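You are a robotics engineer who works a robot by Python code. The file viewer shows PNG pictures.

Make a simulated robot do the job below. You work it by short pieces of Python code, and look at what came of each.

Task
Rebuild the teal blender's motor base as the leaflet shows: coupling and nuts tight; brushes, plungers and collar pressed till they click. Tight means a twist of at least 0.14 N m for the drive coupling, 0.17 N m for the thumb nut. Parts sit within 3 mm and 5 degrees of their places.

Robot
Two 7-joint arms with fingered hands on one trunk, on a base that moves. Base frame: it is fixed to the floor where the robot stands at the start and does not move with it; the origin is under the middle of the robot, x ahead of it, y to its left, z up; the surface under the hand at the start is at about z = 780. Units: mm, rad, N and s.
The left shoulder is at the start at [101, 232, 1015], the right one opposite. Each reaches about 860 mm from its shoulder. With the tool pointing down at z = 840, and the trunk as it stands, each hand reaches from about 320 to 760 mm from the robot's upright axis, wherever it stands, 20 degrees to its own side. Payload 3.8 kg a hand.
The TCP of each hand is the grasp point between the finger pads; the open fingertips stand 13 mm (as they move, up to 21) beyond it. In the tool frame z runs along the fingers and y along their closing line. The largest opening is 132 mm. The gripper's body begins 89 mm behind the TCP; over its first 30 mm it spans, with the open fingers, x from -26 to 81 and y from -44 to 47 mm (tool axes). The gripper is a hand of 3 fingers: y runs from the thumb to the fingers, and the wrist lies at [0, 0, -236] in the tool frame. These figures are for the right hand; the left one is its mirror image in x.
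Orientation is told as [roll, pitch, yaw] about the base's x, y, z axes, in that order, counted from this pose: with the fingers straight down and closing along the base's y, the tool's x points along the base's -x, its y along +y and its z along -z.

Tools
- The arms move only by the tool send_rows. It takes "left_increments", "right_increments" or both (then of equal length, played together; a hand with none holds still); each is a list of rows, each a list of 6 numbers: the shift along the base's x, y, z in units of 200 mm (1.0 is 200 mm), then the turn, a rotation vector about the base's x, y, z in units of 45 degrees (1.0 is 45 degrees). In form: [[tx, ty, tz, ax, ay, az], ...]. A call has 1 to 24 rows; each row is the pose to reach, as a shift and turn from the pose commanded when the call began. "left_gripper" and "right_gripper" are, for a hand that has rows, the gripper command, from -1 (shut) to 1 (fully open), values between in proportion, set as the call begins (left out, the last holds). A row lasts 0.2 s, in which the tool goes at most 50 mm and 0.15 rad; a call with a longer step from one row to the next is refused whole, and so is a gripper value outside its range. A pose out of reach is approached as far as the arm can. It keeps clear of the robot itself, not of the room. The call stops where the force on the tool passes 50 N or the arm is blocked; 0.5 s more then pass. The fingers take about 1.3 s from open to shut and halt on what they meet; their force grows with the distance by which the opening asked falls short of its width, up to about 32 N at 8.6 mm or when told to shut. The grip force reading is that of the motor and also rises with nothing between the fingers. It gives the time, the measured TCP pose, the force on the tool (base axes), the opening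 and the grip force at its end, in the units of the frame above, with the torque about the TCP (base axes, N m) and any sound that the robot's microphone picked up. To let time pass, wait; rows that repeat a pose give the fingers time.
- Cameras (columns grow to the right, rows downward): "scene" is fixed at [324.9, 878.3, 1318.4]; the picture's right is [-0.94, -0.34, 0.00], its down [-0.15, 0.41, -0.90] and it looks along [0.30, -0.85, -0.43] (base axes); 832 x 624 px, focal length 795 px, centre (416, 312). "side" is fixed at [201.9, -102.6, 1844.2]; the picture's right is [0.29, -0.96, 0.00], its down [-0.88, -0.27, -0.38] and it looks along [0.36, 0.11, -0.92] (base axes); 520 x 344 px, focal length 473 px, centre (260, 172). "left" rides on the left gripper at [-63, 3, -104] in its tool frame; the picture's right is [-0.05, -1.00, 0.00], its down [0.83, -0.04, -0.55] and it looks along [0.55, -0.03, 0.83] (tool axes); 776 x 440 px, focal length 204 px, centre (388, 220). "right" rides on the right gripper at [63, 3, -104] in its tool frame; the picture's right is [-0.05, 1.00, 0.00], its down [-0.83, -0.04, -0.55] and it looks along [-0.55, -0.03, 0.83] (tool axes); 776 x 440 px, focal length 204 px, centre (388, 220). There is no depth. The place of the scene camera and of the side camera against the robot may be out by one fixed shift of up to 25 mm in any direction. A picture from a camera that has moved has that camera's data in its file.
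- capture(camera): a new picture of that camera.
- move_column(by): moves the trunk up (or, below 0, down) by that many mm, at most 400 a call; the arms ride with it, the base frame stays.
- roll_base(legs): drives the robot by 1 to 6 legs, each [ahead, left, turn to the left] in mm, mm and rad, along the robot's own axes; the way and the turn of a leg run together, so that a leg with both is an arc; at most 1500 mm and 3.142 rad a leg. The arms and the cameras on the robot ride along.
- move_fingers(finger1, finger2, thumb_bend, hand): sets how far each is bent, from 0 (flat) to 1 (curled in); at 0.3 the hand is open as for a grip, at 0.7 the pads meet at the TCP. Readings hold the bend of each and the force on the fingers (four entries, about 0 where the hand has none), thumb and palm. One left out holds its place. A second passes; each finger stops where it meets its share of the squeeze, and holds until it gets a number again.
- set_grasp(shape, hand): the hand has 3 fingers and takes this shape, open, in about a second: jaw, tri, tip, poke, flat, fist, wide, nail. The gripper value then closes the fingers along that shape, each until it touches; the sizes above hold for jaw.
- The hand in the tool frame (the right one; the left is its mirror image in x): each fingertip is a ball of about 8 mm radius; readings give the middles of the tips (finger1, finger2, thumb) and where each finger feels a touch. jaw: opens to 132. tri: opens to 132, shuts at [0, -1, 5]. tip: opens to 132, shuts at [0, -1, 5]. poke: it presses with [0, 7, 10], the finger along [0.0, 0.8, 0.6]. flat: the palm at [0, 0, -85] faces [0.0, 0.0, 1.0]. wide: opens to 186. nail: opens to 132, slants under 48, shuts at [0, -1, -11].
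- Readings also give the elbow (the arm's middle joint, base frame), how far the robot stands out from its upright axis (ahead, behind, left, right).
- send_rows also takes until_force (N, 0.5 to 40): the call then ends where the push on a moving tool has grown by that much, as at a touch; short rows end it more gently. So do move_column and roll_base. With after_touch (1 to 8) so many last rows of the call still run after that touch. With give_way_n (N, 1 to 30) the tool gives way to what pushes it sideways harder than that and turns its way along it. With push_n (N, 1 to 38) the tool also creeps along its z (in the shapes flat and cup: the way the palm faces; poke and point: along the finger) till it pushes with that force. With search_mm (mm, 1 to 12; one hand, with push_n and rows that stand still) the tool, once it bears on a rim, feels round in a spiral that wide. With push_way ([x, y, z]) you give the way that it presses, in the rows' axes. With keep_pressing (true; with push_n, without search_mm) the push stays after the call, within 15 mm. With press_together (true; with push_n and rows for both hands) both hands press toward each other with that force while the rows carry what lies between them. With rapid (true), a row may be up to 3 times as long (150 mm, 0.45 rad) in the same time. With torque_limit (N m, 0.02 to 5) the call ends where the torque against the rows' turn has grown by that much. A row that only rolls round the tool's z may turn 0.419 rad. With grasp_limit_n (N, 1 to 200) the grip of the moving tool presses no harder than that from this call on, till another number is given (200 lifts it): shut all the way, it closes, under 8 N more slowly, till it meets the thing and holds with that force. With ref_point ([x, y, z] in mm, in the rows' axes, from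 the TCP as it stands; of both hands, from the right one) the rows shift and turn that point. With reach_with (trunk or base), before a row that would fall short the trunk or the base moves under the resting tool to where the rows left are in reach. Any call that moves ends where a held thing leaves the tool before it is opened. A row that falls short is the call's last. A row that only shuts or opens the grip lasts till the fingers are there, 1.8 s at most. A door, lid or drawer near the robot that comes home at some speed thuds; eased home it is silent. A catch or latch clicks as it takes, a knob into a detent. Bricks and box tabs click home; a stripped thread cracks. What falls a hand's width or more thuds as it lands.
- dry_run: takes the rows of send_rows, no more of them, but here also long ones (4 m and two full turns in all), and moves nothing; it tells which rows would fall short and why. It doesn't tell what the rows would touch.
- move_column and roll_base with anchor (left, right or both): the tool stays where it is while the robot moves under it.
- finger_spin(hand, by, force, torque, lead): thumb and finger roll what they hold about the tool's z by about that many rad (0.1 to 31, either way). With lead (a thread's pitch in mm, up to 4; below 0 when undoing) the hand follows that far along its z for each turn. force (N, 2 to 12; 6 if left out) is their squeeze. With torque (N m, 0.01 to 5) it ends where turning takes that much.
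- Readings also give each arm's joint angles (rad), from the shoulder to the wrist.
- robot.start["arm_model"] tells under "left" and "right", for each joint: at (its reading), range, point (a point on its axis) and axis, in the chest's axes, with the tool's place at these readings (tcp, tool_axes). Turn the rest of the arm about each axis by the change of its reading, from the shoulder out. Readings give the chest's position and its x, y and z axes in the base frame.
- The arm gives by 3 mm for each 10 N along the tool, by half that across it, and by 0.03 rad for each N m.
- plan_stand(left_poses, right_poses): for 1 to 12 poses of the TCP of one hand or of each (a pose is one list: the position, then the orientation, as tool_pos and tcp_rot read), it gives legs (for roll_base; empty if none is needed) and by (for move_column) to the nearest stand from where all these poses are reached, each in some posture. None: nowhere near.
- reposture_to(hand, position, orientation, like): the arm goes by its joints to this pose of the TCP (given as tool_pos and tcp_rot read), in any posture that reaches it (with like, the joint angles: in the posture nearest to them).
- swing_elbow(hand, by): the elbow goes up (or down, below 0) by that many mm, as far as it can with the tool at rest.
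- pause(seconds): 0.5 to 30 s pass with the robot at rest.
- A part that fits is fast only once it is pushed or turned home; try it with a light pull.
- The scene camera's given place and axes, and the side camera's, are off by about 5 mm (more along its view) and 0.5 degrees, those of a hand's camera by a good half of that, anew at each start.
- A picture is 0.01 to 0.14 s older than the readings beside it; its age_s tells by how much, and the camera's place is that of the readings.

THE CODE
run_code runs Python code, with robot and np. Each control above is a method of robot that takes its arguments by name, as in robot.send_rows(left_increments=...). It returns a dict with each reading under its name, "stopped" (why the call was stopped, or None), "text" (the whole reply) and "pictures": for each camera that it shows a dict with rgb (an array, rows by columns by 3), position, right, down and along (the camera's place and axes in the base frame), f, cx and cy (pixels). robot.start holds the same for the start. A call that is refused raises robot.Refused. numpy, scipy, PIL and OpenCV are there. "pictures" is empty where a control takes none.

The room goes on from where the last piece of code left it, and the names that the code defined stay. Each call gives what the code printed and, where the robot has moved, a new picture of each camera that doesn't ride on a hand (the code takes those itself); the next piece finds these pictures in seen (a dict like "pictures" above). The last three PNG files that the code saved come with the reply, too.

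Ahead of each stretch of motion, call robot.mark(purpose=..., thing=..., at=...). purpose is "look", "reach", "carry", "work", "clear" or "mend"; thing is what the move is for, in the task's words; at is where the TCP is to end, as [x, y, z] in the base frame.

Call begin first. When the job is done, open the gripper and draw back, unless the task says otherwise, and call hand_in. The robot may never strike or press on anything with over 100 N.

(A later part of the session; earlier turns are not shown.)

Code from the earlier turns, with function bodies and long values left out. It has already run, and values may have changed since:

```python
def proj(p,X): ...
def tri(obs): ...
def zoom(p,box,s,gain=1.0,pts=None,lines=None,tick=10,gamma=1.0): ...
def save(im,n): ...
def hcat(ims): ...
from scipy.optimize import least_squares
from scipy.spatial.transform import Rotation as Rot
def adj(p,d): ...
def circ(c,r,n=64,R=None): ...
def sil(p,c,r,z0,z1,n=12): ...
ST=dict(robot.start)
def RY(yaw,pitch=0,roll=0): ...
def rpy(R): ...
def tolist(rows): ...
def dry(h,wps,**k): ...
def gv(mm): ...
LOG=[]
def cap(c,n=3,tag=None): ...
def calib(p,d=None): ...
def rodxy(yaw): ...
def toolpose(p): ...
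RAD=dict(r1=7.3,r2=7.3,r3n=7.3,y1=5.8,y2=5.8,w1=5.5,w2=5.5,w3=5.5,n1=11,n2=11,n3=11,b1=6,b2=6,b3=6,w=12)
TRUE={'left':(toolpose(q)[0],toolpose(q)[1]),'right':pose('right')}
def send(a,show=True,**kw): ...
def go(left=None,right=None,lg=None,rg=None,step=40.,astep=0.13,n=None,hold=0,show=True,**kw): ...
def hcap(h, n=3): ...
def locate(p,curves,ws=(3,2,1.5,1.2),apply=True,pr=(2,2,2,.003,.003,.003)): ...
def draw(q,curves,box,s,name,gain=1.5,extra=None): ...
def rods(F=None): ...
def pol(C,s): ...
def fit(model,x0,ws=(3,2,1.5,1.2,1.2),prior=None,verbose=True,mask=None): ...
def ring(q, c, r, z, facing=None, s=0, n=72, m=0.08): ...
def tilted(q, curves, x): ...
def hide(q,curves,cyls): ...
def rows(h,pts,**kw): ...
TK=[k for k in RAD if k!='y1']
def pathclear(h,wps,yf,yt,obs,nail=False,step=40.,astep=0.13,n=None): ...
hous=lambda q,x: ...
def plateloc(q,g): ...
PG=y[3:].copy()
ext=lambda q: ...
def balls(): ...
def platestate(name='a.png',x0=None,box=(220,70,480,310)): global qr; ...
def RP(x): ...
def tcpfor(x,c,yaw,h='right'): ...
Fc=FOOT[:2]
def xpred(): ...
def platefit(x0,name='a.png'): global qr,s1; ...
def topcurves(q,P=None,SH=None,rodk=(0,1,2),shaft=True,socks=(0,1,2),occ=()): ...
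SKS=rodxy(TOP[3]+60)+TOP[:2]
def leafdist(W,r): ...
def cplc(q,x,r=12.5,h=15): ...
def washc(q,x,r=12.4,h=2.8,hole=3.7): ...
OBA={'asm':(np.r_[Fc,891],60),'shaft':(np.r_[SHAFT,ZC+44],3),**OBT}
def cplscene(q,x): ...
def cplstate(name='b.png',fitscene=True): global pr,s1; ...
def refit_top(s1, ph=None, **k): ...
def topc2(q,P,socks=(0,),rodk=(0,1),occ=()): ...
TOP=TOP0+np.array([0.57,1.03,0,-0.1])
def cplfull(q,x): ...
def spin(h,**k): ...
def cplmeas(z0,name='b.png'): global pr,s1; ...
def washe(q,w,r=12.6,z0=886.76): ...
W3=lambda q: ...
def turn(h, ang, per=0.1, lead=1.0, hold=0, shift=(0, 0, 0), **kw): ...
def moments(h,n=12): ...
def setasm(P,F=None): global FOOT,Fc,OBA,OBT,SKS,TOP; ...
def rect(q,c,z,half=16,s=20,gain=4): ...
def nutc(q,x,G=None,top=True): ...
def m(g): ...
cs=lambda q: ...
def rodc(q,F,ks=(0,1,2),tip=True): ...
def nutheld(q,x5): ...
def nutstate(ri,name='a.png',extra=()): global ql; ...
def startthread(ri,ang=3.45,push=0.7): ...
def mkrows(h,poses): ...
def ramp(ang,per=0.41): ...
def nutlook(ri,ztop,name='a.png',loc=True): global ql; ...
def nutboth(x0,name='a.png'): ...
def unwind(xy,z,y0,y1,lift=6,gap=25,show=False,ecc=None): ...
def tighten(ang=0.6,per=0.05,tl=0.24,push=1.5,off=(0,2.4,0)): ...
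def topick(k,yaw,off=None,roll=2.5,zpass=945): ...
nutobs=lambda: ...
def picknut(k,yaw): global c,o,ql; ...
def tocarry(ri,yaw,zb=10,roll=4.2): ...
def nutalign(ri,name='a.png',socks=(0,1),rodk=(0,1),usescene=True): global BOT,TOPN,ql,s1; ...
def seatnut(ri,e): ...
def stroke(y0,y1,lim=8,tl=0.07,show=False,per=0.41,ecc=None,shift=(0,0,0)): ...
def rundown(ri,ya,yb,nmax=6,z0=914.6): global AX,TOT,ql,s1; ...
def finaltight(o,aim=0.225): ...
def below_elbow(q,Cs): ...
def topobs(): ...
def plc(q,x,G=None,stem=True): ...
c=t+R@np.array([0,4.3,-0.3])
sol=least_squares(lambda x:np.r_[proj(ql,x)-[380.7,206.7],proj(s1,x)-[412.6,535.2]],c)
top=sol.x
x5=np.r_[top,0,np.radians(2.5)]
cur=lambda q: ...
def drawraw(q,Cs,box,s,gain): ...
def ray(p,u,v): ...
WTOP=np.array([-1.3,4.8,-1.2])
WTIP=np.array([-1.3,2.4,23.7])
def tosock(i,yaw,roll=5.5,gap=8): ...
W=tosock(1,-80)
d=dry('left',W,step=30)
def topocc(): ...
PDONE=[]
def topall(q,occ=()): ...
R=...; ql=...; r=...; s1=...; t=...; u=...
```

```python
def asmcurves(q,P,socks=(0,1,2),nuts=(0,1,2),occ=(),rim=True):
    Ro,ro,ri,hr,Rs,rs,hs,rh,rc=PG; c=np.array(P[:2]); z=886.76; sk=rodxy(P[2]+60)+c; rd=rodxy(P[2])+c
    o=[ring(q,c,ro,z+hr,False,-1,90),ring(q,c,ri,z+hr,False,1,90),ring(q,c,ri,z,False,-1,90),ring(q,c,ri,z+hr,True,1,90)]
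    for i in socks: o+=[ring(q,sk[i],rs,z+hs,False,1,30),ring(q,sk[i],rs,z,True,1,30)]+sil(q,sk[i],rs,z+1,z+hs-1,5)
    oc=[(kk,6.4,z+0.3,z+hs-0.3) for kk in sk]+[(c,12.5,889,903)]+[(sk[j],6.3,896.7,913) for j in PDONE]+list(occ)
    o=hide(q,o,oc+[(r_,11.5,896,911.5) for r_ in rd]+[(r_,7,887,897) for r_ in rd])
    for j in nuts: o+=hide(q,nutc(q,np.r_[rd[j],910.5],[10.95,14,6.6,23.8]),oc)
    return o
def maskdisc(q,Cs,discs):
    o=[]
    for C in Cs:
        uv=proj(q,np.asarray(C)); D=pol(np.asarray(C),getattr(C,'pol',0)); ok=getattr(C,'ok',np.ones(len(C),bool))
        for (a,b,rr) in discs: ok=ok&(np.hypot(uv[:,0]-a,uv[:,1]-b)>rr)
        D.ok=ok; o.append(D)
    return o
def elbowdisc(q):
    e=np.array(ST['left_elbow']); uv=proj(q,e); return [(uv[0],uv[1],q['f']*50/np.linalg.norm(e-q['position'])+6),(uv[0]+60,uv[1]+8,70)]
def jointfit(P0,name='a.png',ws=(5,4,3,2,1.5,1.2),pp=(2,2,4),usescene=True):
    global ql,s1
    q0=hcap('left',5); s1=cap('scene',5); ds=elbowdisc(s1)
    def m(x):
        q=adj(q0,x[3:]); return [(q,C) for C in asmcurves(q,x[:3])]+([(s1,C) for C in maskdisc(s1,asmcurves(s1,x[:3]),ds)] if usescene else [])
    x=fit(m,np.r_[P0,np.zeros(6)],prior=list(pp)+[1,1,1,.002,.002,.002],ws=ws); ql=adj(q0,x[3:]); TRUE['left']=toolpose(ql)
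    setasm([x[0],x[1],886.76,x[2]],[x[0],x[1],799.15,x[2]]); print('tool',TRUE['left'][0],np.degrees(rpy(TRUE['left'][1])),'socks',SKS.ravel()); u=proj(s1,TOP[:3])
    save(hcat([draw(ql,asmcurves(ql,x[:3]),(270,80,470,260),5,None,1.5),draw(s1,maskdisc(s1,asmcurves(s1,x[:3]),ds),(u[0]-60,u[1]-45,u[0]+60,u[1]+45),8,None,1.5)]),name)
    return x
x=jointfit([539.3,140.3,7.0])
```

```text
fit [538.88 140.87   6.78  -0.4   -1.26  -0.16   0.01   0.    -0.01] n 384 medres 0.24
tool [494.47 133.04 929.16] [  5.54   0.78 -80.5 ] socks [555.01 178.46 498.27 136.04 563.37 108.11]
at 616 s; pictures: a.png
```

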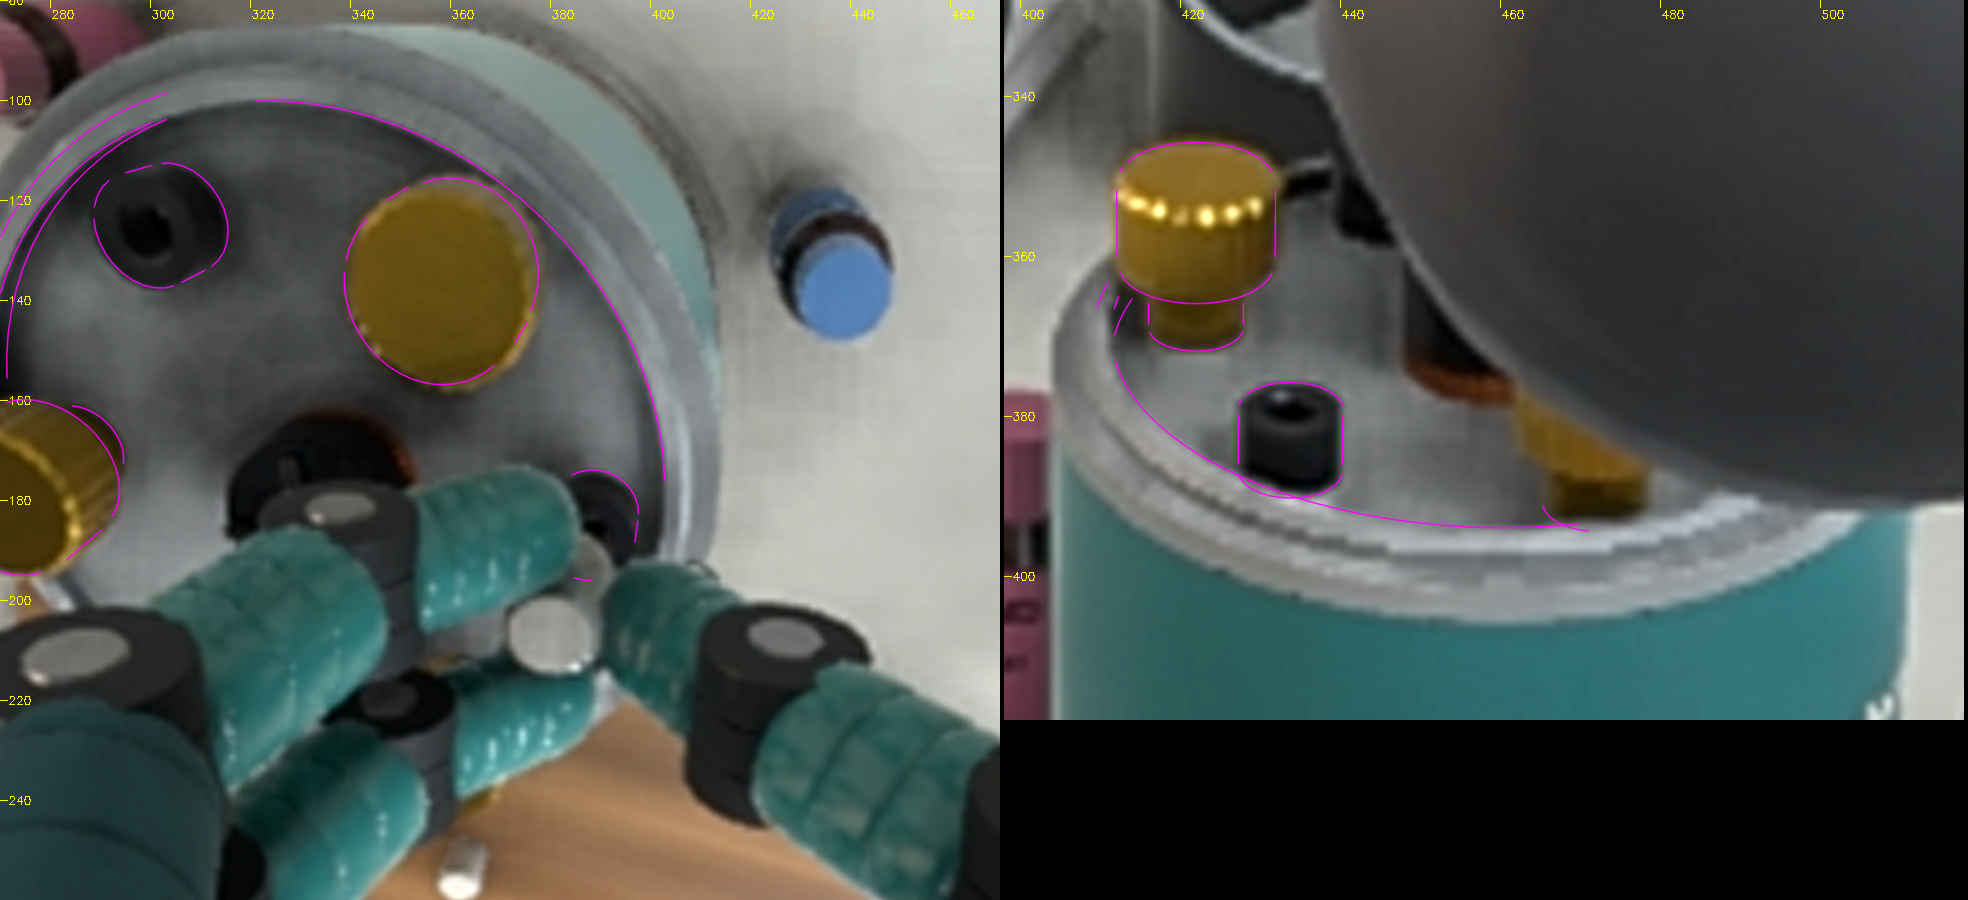

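```python
t,R=TRUE['left']
def plfull(q,z): return plc(q,z)+[ring(q,z[:2],5.2,z[2],None,0,30)]
def wpose(top,tip):
    ax=(top-tip)/np.linalg.norm(top-tip); return np.r_[top,-ax[1],ax[0]]
x5=wpose(t+R@WTOP,t+R@WTIP); print(x5[:3],np.degrees(x5[3:]),t+R@WTIP,SKS[1])
sockc=lambda q,i:[ring(q,SKS[i],7,896.56,None,0,30),ring(q,SKS[i],7,886.76,None,0,30),ring(q,SKS[i],3.6,896.56,None,0,30)]
save(hcat([zoom(ql,(365,168,410,220),18,2.0),drawraw(ql,tilted(ql,plfull,x5)+sockc(ql,1),(365,168,410,220),18,2.0)]),'a.png')
```

```text
[499.29 132.51 930.8 ] [0.77 0.1 ] [499.25 132.84 905.79] [498.27 136.04]
at 616 s; pictures: a.png
```

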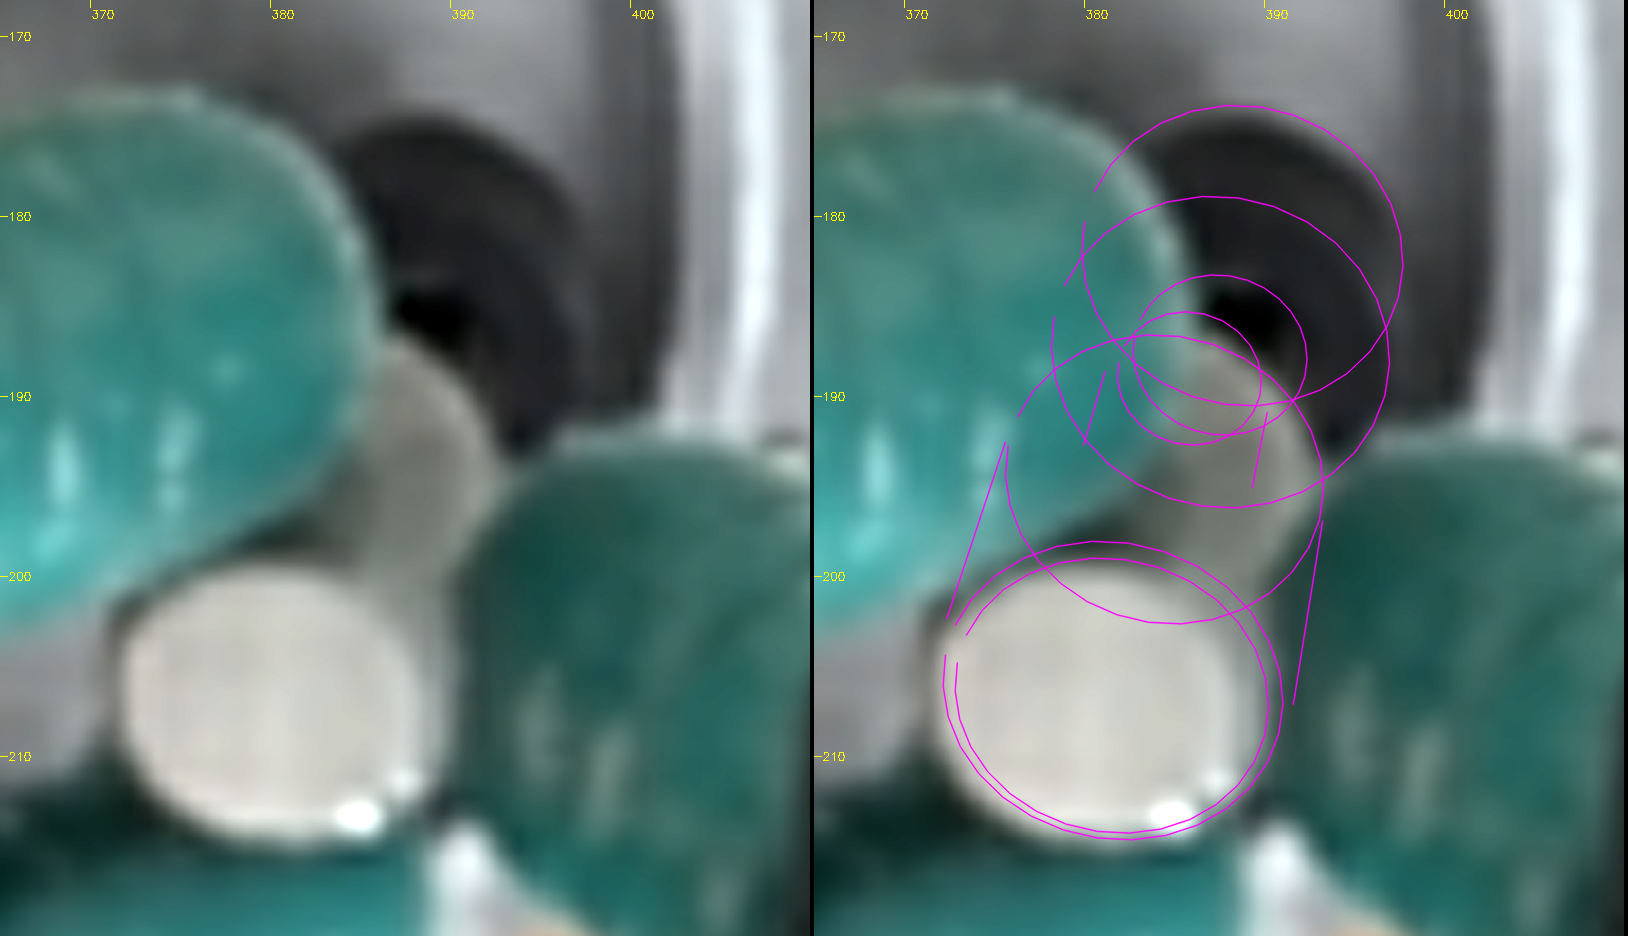

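```python
WTOP=np.array([-0.9,5.5,-1.2]); WTIP=np.array([-0.8,2.6,23.7])
tip=t+R@WTIP; e=SKS[1]+[0.1,0.3]-tip[:2]; print(tip,e); g=tip[2]-896.6-2
r=rows('left',[[e[0]*0.5,e[1]*0.5,-g*0.35],[e[0]*0.92,e[1]*0.92,-g*0.8],[e[0]*0.92,e[1]*0.92,-g],[e[0]*0.92,e[1]*0.92,-g]])
def plstate(i,name='a.png'):
    global ql
    ql=locate(hcap('left',5),lambda q:asmcurves(q,TOP[[0,1,3]]),pr=(1.5,1.5,1.5,.001,.001,.002)); t,R=TRUE['left']; tip=t+R@WTIP; x5=wpose(t+R@WTOP,tip)
    print('tip',tip,'err',SKS[i]-tip[:2])
    save(hcat([draw(ql,asmcurves(ql,TOP[[0,1,3]]),(290,90,450,250),4.5,None,1.5),zoom(ql,(365,168,410,220),13,2.0),drawraw(ql,tilted(ql,plfull,x5)+sockc(ql,i),(365,168,410,220),13,2.0)]),name)
    return tip,SKS[i]-tip[:2]
tip,e=plstate(1)
```

```text
[499.36 133.37 905.81] [-0.99  2.97]
t 617.1 stopped: None
   left_touch [[-7.1, 8.3, 4.7], [5.3, 6.7, 4.4], [0.5, -1.5, 5.5]]
   left joints allow a turn about the tool's z of [1.571, -4.538]
   left [492.0, 135.9, 919.5] [  5.39   0.11 -80.04] F [-0.4, 0.0, 0.2] M [-0.01, -0.02, 0.03] gap 1.4 gf 3.4 ff [3.5, 1.2, 0.0, 0.1, 2.4, 0.0]
   est left [493.54 135.78 921.91] [  5.54   0.77 -80.5 ]
   locate shift [-0.55  0.16 -0.13] [0.01 0.01 0.01] -> tool [492.96 135.96 921.8 ] [  5.53   0.79 -80.49]
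tip [497.85 136.29 898.46] err [ 0.42 -0.25]
at 617 s; pictures: scene, side, a.png
```

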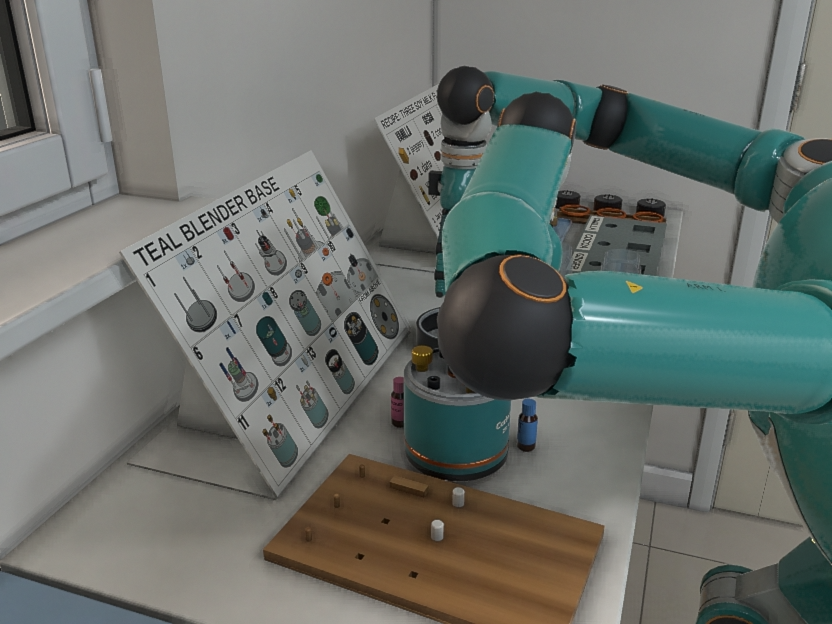

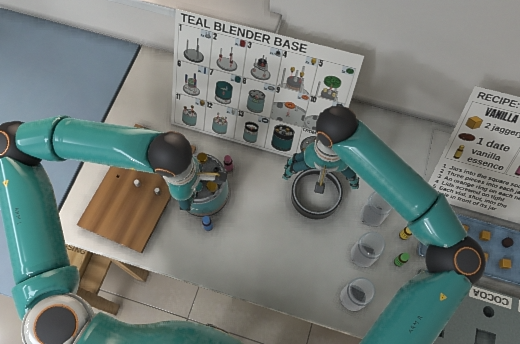

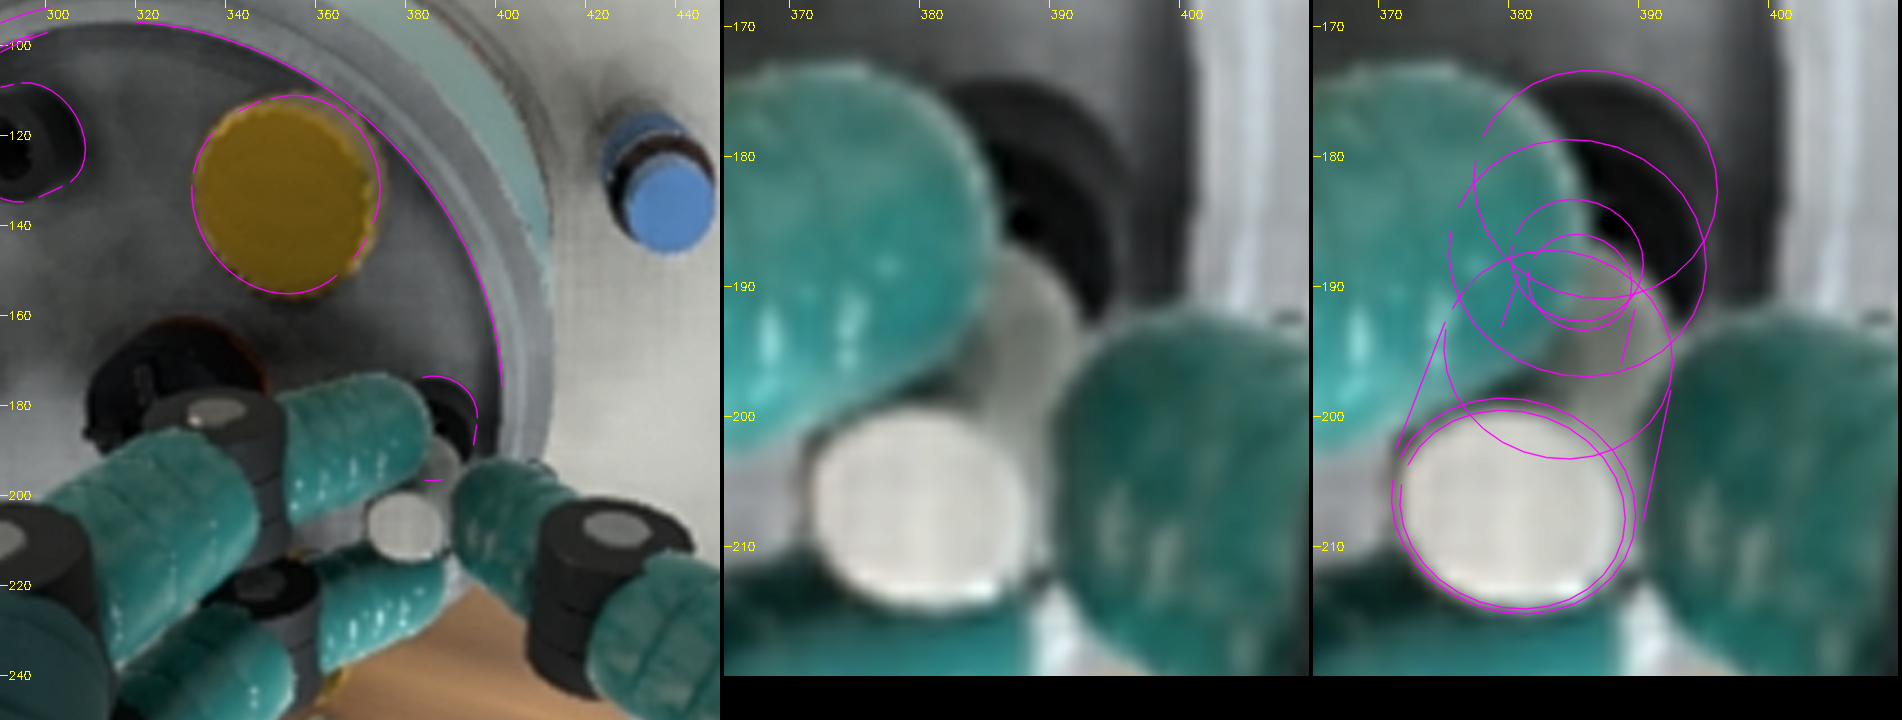

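```python
r=rows('left',[[0.35,0.1,-0.8*(i+1)] for i in range(13)],until_force=2.0); print(r['left_fingertips'])
tip,e=plstate(1)
```

```text
t 620.3 stopped: stopped in row 13 (left hand): the force on the tool changed by as much as was asked; the commanded pose now lies on the row's line, as far along as the tool got
   left_touch [[-7.9, 9.0, 4.0], [4.6, 6.1, 5.0], [-0.2, -0.8, 3.8]]
   left joints allow a turn about the tool's z of [1.571, -4.538]
   heard snap
   stopped in row 13 (left hand) the force on the tool changed by as much as was asked; the commanded pose now lies on the row's line, as far along as the tool got
   left [492.9, 134.1, 911.1] [  5.39   0.11 -80.04] F [0.2, -1.0, -1.1] M [-0.02, 0.03, 0.01] gap 1.5 gf 3.6 ff [4.4, 0.8, 0.0, 0.0, 3.1, 0.0]
   est left [492.9 134.1 911.1] [  5.53   0.79 -80.49]
[[-12.5, 11.0, 4.5], [11.6, 7.7, 5.5], [0.2, -8.0, 3.8]]
   locate shift [-0.    2.    1.16] [ 0.    0.02 -0.1 ] -> tool [492.96 136.11 912.27] [  5.5    0.79 -80.59]
tip [497.84 136.43 888.92] err [ 0.43 -0.39]
at 620 s; pictures: scene, side, a.png
```

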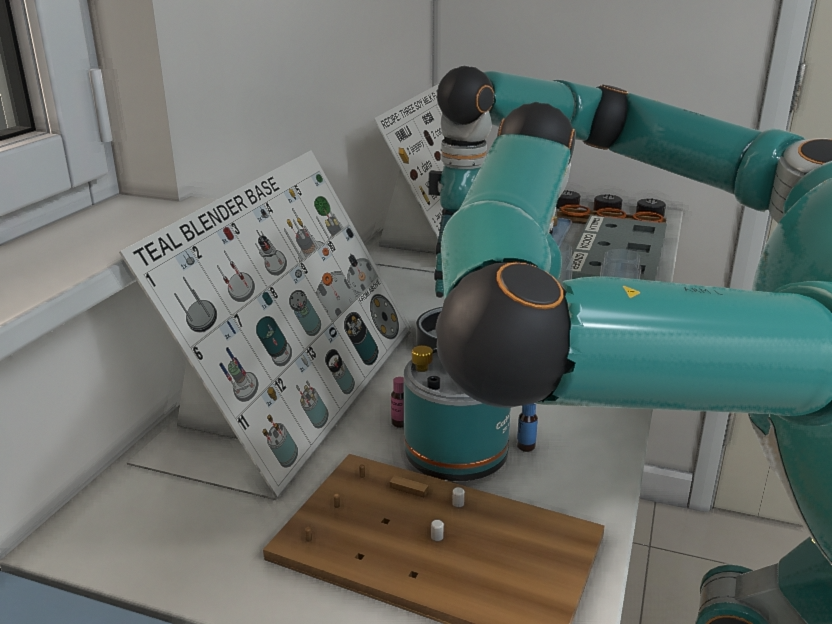

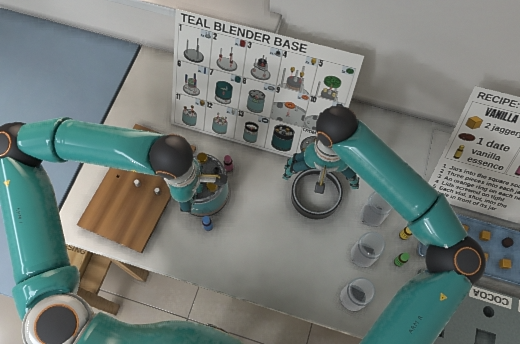

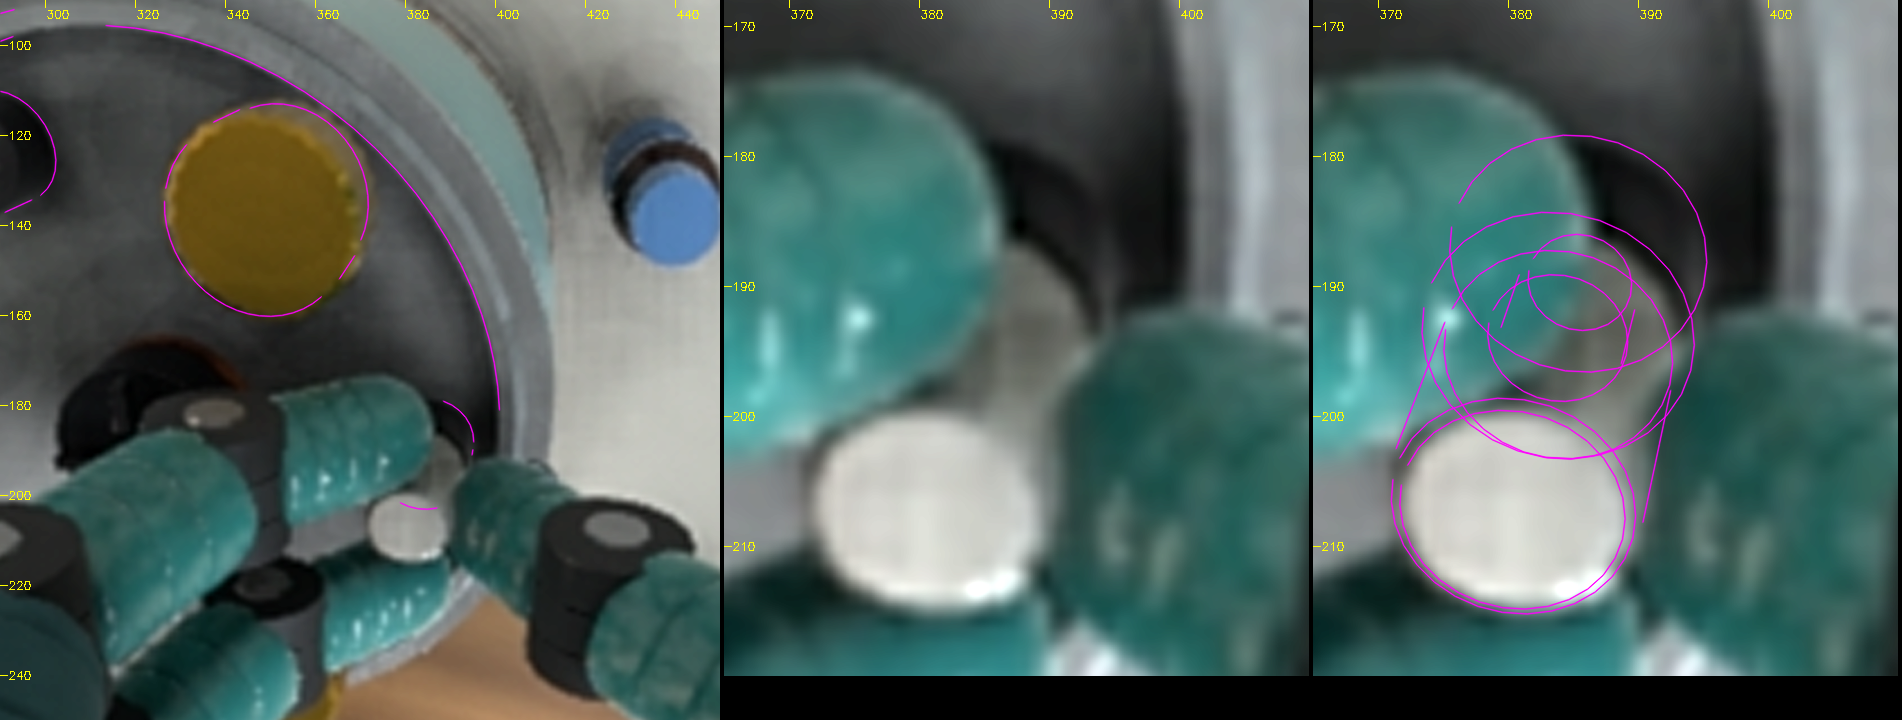

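```python
robot.mark(purpose='work',thing='plunger',at=[493.,136.,913.])
r=rows('left',[[0,0,0.5*(i+1)] for i in range(6)],until_force=2.0); print(r['left_fingertips'])
r2=robot.pause(seconds=0.5); print(r2['left_mean force'])
tip,e=plstate(1)
```

```text
t 621.6 stopped: stopped in row 4 (left hand): the force on the tool changed by as much as was asked; the commanded pose now lies on the row's line, as far along as the tool got
   left_touch [[-5.9, 7.9, 4.1], [4.7, 6.1, 5.1], [0.8, -0.9, 5.4]]
   left joints allow a turn about the tool's z of [1.571, -4.538]
   stopped in row 4 (left hand) the force on the tool changed by as much as was asked; the commanded pose now lies on the row's line, as far along as the tool got
   left [493.6, 135.6, 913.5] [  5.27   0.17 -80.1 ] F [-0.4, 0.0, -1.2] M [-0.02, 0.03, 0.02] gap 0.0 gf 4.6 ff [3.7, 1.2, 0.0, 0.1, 3.4, 0.0]
   est left [493.6 135.6 913.5] [  5.5    0.79 -80.59]
[[-12.5, 11.0, 4.5], [12.1, 6.0, 5.1], [0.2, -8.0, 3.8]]
[-0.79, -0.31, -0.46]
   locate shift [ 0.73  0.24 -0.03] [0.01 0.43 0.54] -> tool [492.94 135.81 913.52] [  5.08   0.87 -80.05]
tip [497.64 136.18 890.14] err [ 0.63 -0.14]
at 622 s; pictures: scene, side, a.png
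```

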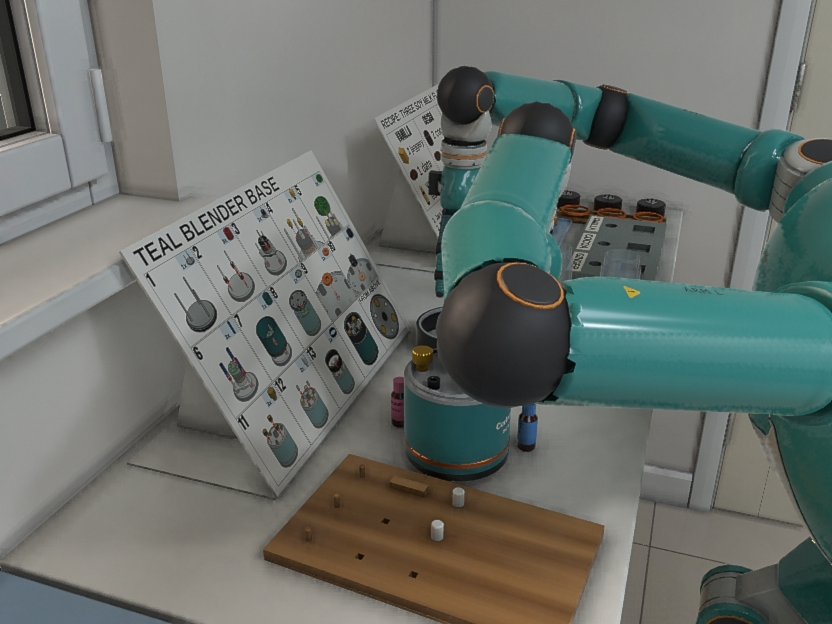

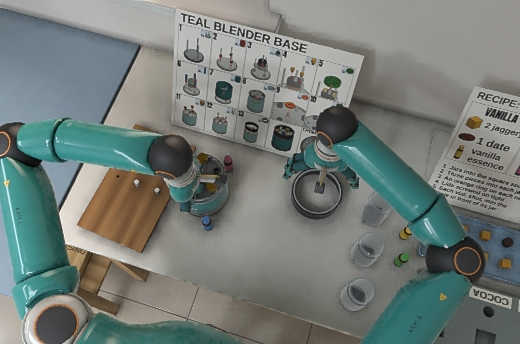

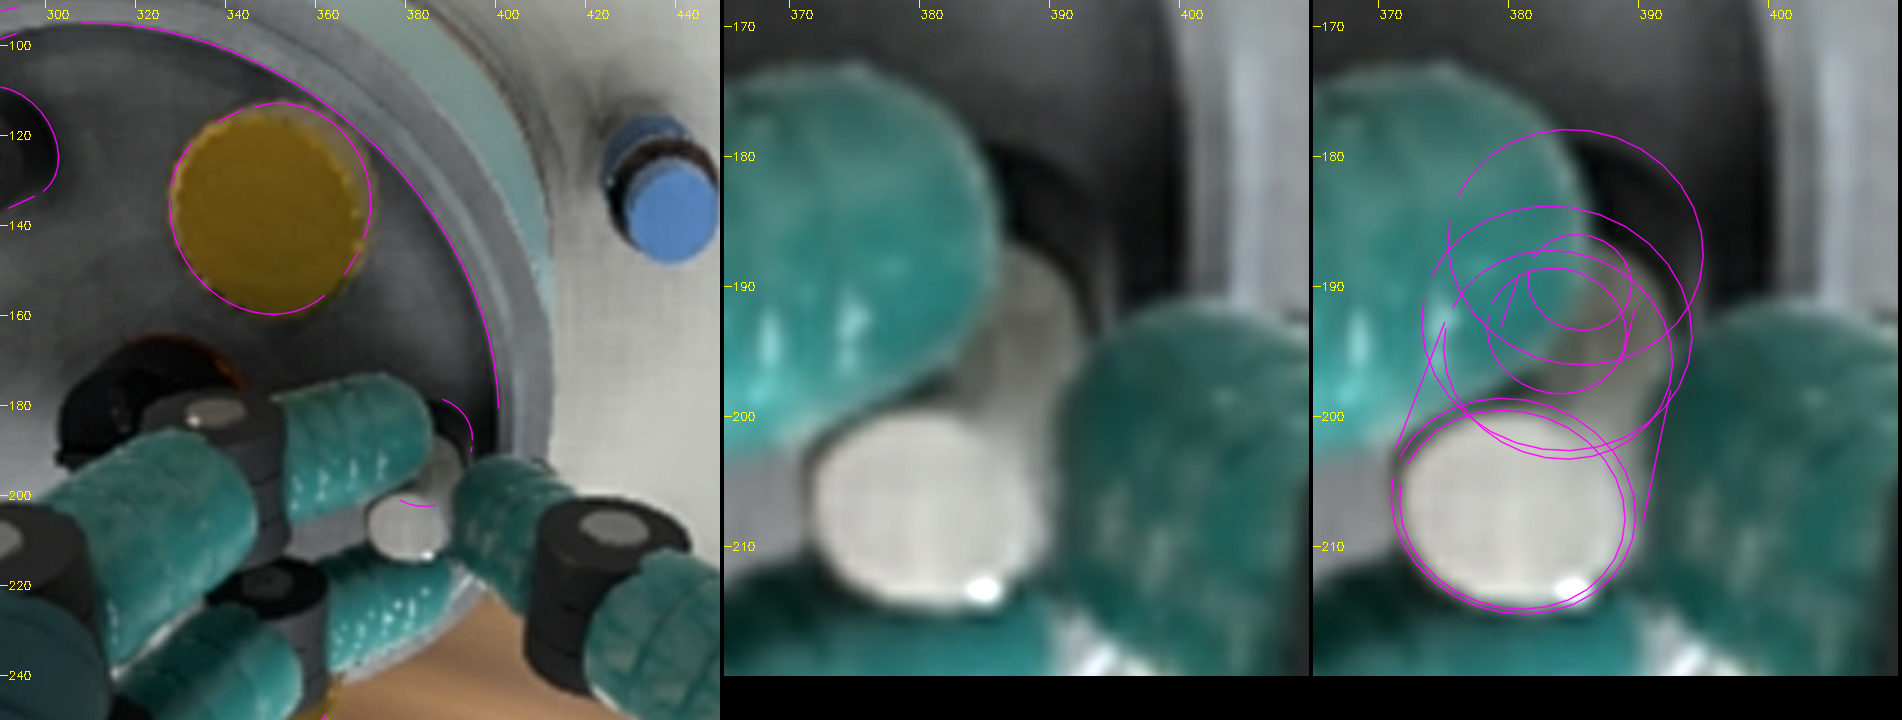

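```python
def thumbpress(i,top=912.8,F=9,name='a.png'):
    t,R=TRUE['left']
    r=send({'left_increments':tolist([[0]*6,[0,0,6/200,0,0,0],[0,0,16.5/200,0,0,0]]),'left_gripper':gv(16)},grasp_limit_n=200,show=False)
    th=np.array(r['left_fingertips'][2]); pt=np.array([0,th[1]-1.0,13.3]); t,R=TRUE['left']
    tp=np.r_[SKS[i],top+2.0]-R@pt; d=tp-t; print('move',d,th)
    r=rows('left',[d*[0.5,0.5,0]+[0,0,max(d[2],0)*0.8],d*[1,1,0]+[0,0,max(d[2],0)],d,d],show=False)
    q=locate(hcap('left',4),lambda q:asmcurves(q,TOP[[0,1,3]]),pr=(1.5,1.5,1.5,.001,.001,.002)); t,R=TRUE['left']; p=t+R@pt; e=SKS[i]-p[:2]; print('thumb at',p,'err',e)
    A=drawraw(q,plc(q,np.r_[SKS[i],top],stem=False)+[circ(p,1.0)],(360,160,470,250),8,1.6)
    z0=ST['left_tool_pos'][2]
    r=rows('left',[[e[0]*0.8,e[1]*0.8,-0.9*(k+1)] for k in range(10)],until_force=F); print('   went down',z0-r['left_tool_pos'][2],r['left_fingertips'])
    q=locate(hcap('left',4),lambda q:asmcurves(q,TOP[[0,1,3]]),pr=(1.5,1.5,2,.001,.001,.002))
    save(hcat([A,drawraw(q,plc(q,np.r_[SKS[i],top],stem=False),(360,160,470,250),8,1.6)]),name); return r
r=thumbpress(1)
```

```text
move [21.97  2.92 -0.31] [ -0.3 -17.1   4.3]
   locate shift [-1.21  1.04  0.3 ] [-0.33 -0.03  0.05] -> tool [513.68 139.22 929.6 ] [  5.06   0.49 -80.01]
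thumb at [497.05 136.42 914.76] err [ 1.22 -0.37]
t 627.0 stopped: stopped in row 6 (left hand): the force on the tool changed by as much as was asked; the commanded pose now lies on the row's line, as far along as the tool got
   left_touch [None, None, [0.2, -17.5, 14.8]]
   left joints allow a turn about the tool's z of [1.396, -4.538]
   stopped in row 6 (left hand) the force on the tool changed by as much as was asked; the commanded pose now lies on the row's line, as far along as the tool got
   left [513.2, 137.9, 931.1] [  4.58   0.23 -80.39] F [-5.5, 0.3, 3.9] M [-0.02, 0.1, 0.01] gap 15.2 gf 0.0 ff [0.1, 0.0, 0.1, 0.0, 6.3, 0.0]
   est left [513.2 137.9 931.1] [  5.06   0.49 -80.01]
   went down -1.0 [[-11.8, 15.7, 5.1], [11.7, 15.8, 4.5], [0.3, -14.6, 4.5]]
   locate shift [-7.38  0.04 -1.85] [ 0.   -1.48  0.09] -> tool [508.46 137.94 929.15] [  6.52   0.23 -79.92]
at 627 s; pictures: scene, side, a.png
```

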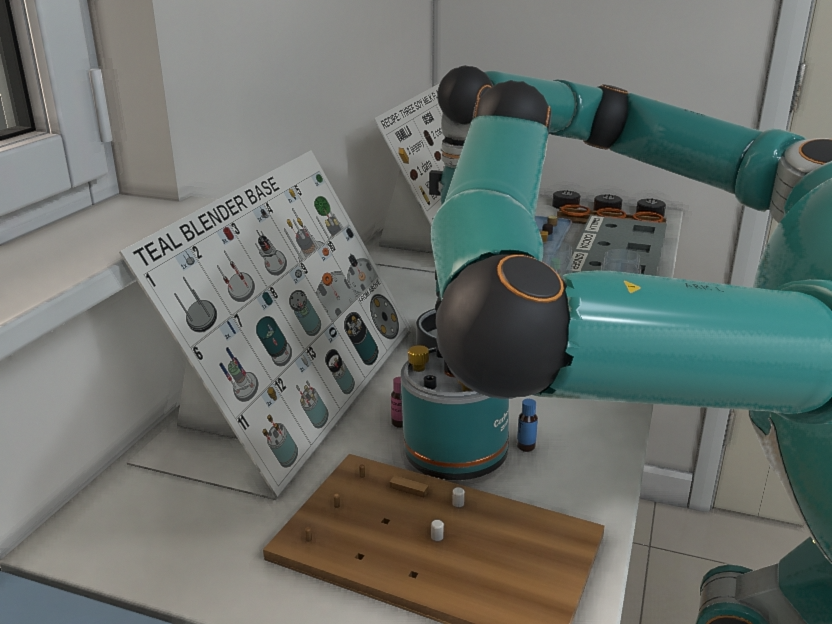

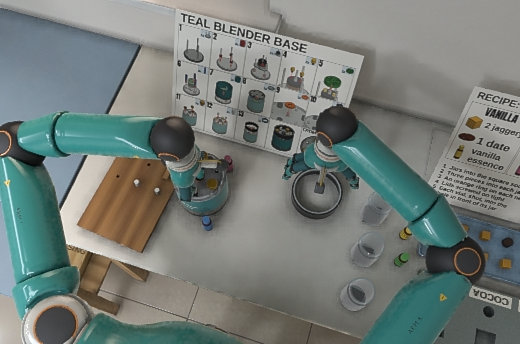

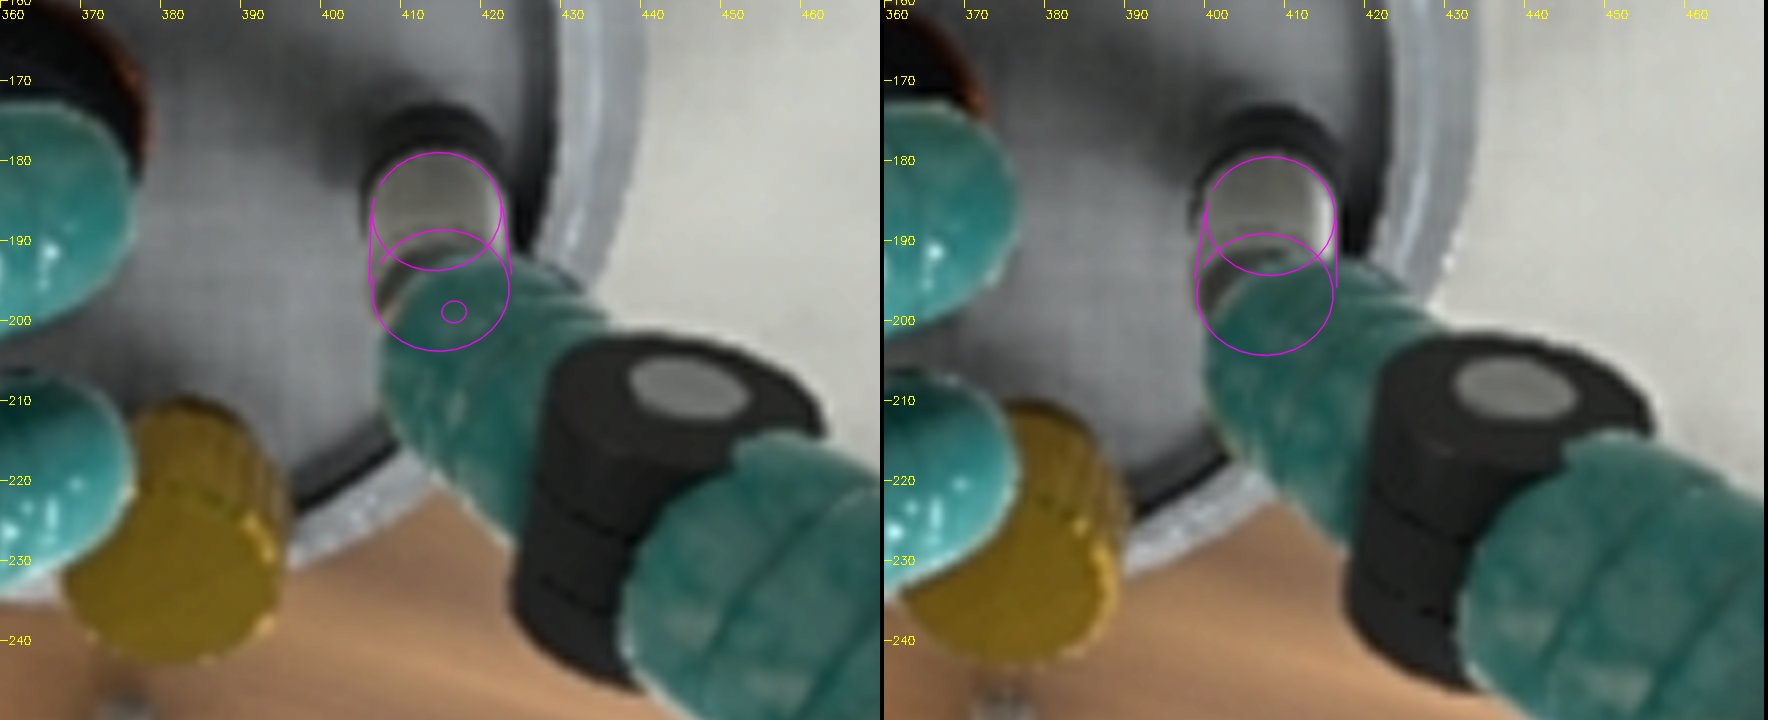

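```python
sc=[p for p in LOG if p['cam']=='scene']; a=calib([p for p in sc if p['st']['time_s']<617][-1]); b=cap('scene',5)
box=(390,335,530,490); A=zoom(a,box,6,1.5);B=zoom(b,box,6,1.5); D=np.clip(128+1.5*(B.astype(int)-A),0,255).astype(np.uint8)
save(hcat([B,D]),'a.png')
```

```text
at 627 s; pictures: a.png
```

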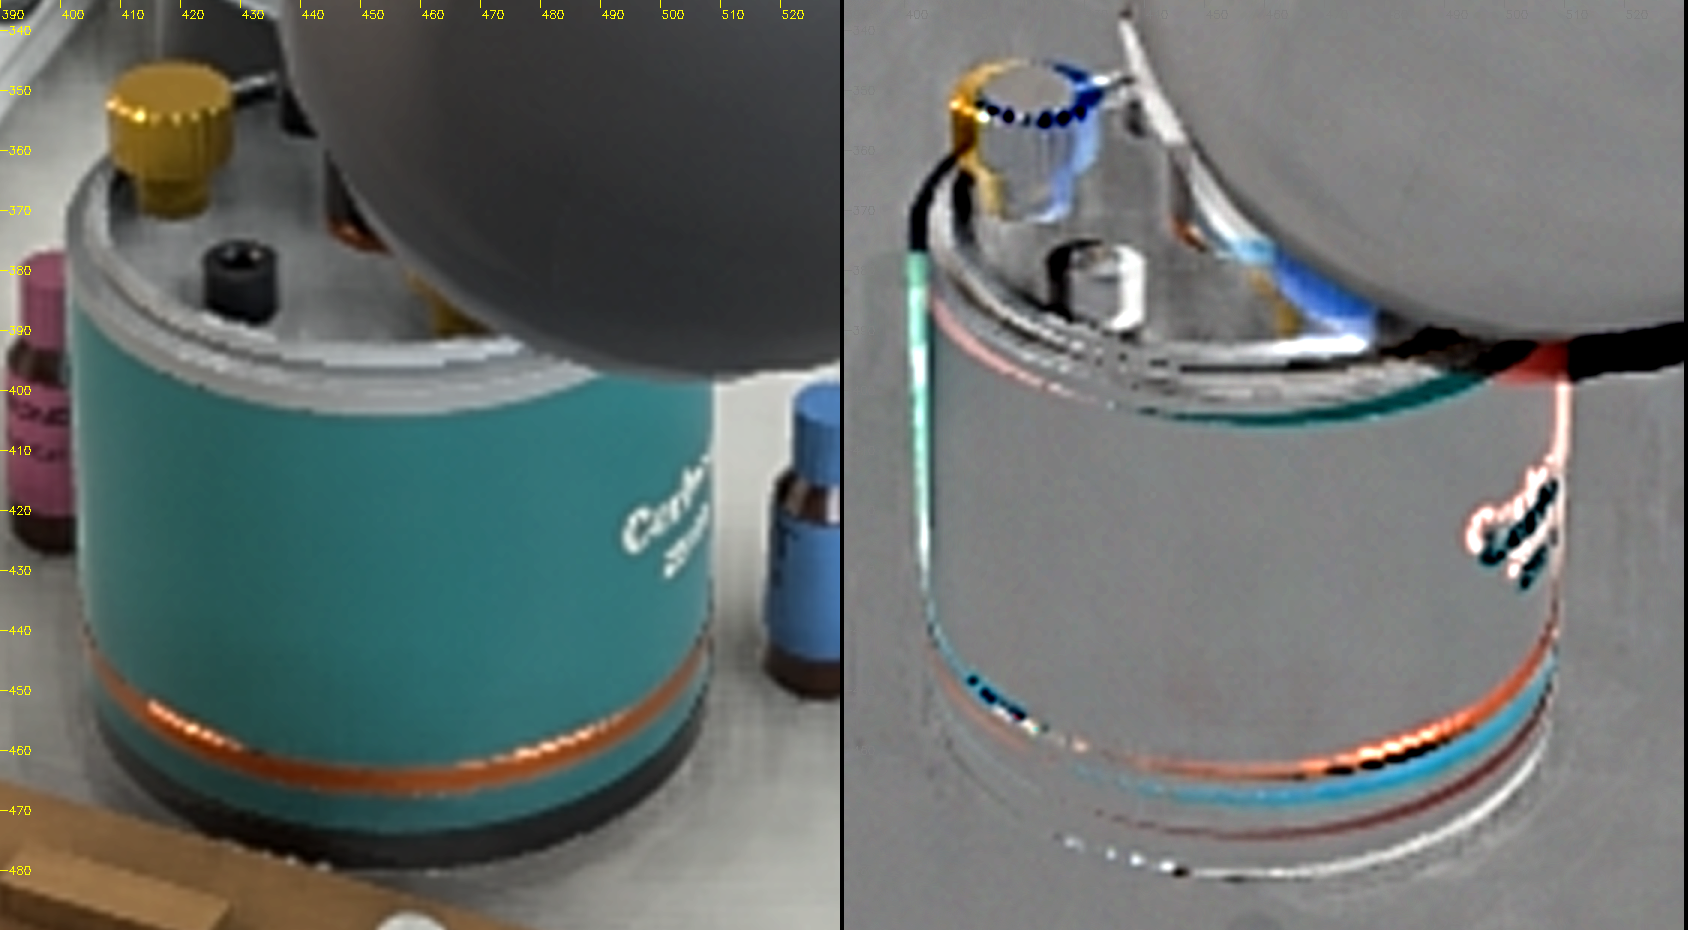

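```python
robot.mark(purpose='mend',thing='motor base',at=[509.,138.,940.])
TRUE['left']=(np.array([513.6,138.6,930.5]),RY(-80.1,0.2,5.0))
r=rows('left',[[-0.8,0,0.1],[-1.6,0,0.2],[-2.4,0,0.4],[-3.1,0,0.7],[-3.6,0,1.2],[-3.8,0,2],[-3.8,0,4],[-3.8,0,8]]); print(r['left_fingertips'])
b=cap('scene',5); B=zoom(b,box,6,1.5); D=np.clip(128+1.5*(B.astype(int)-A),0,255).astype(np.uint8)
save(hcat([B,D]),'b.png'); PDONE=[1]
x=jointfit(TOP[[0,1,3]],ws=(3,2,1.5,1.2))
```

```text
t 629.1 stopped: None
   left joints allow a turn about the tool's z of [1.396, -4.538]
   left [512.5, 135.9, 936.1] [  5.56   0.4  -80.39] F [-0.5, 0.8, -0.3] M [-0.03, 0.0, 0.0] gap 15.6 gf 0.0 ff [0.0, 0.0, 0.1, 0.0, 0.1, 0.0]
   est left [509.84 138.56 938.46] [  5.01   0.2  -80.1 ]
[[-11.8, 15.7, 5.1], [11.7, 15.8, 4.5], [-0.8, -16.8, 4.0]]
fit [538.65 140.86   6.4    0.84  -1.33  -2.35   0.01  -0.01  -0.01] n 447 medres 0.25
tool [512.24 138.2  936.62] [  5.52   0.62 -80.79] socks [555.02 178.34 498.   136.29 562.92 107.94]
at 629 s; pictures: scene, side, b.png, a.png
```

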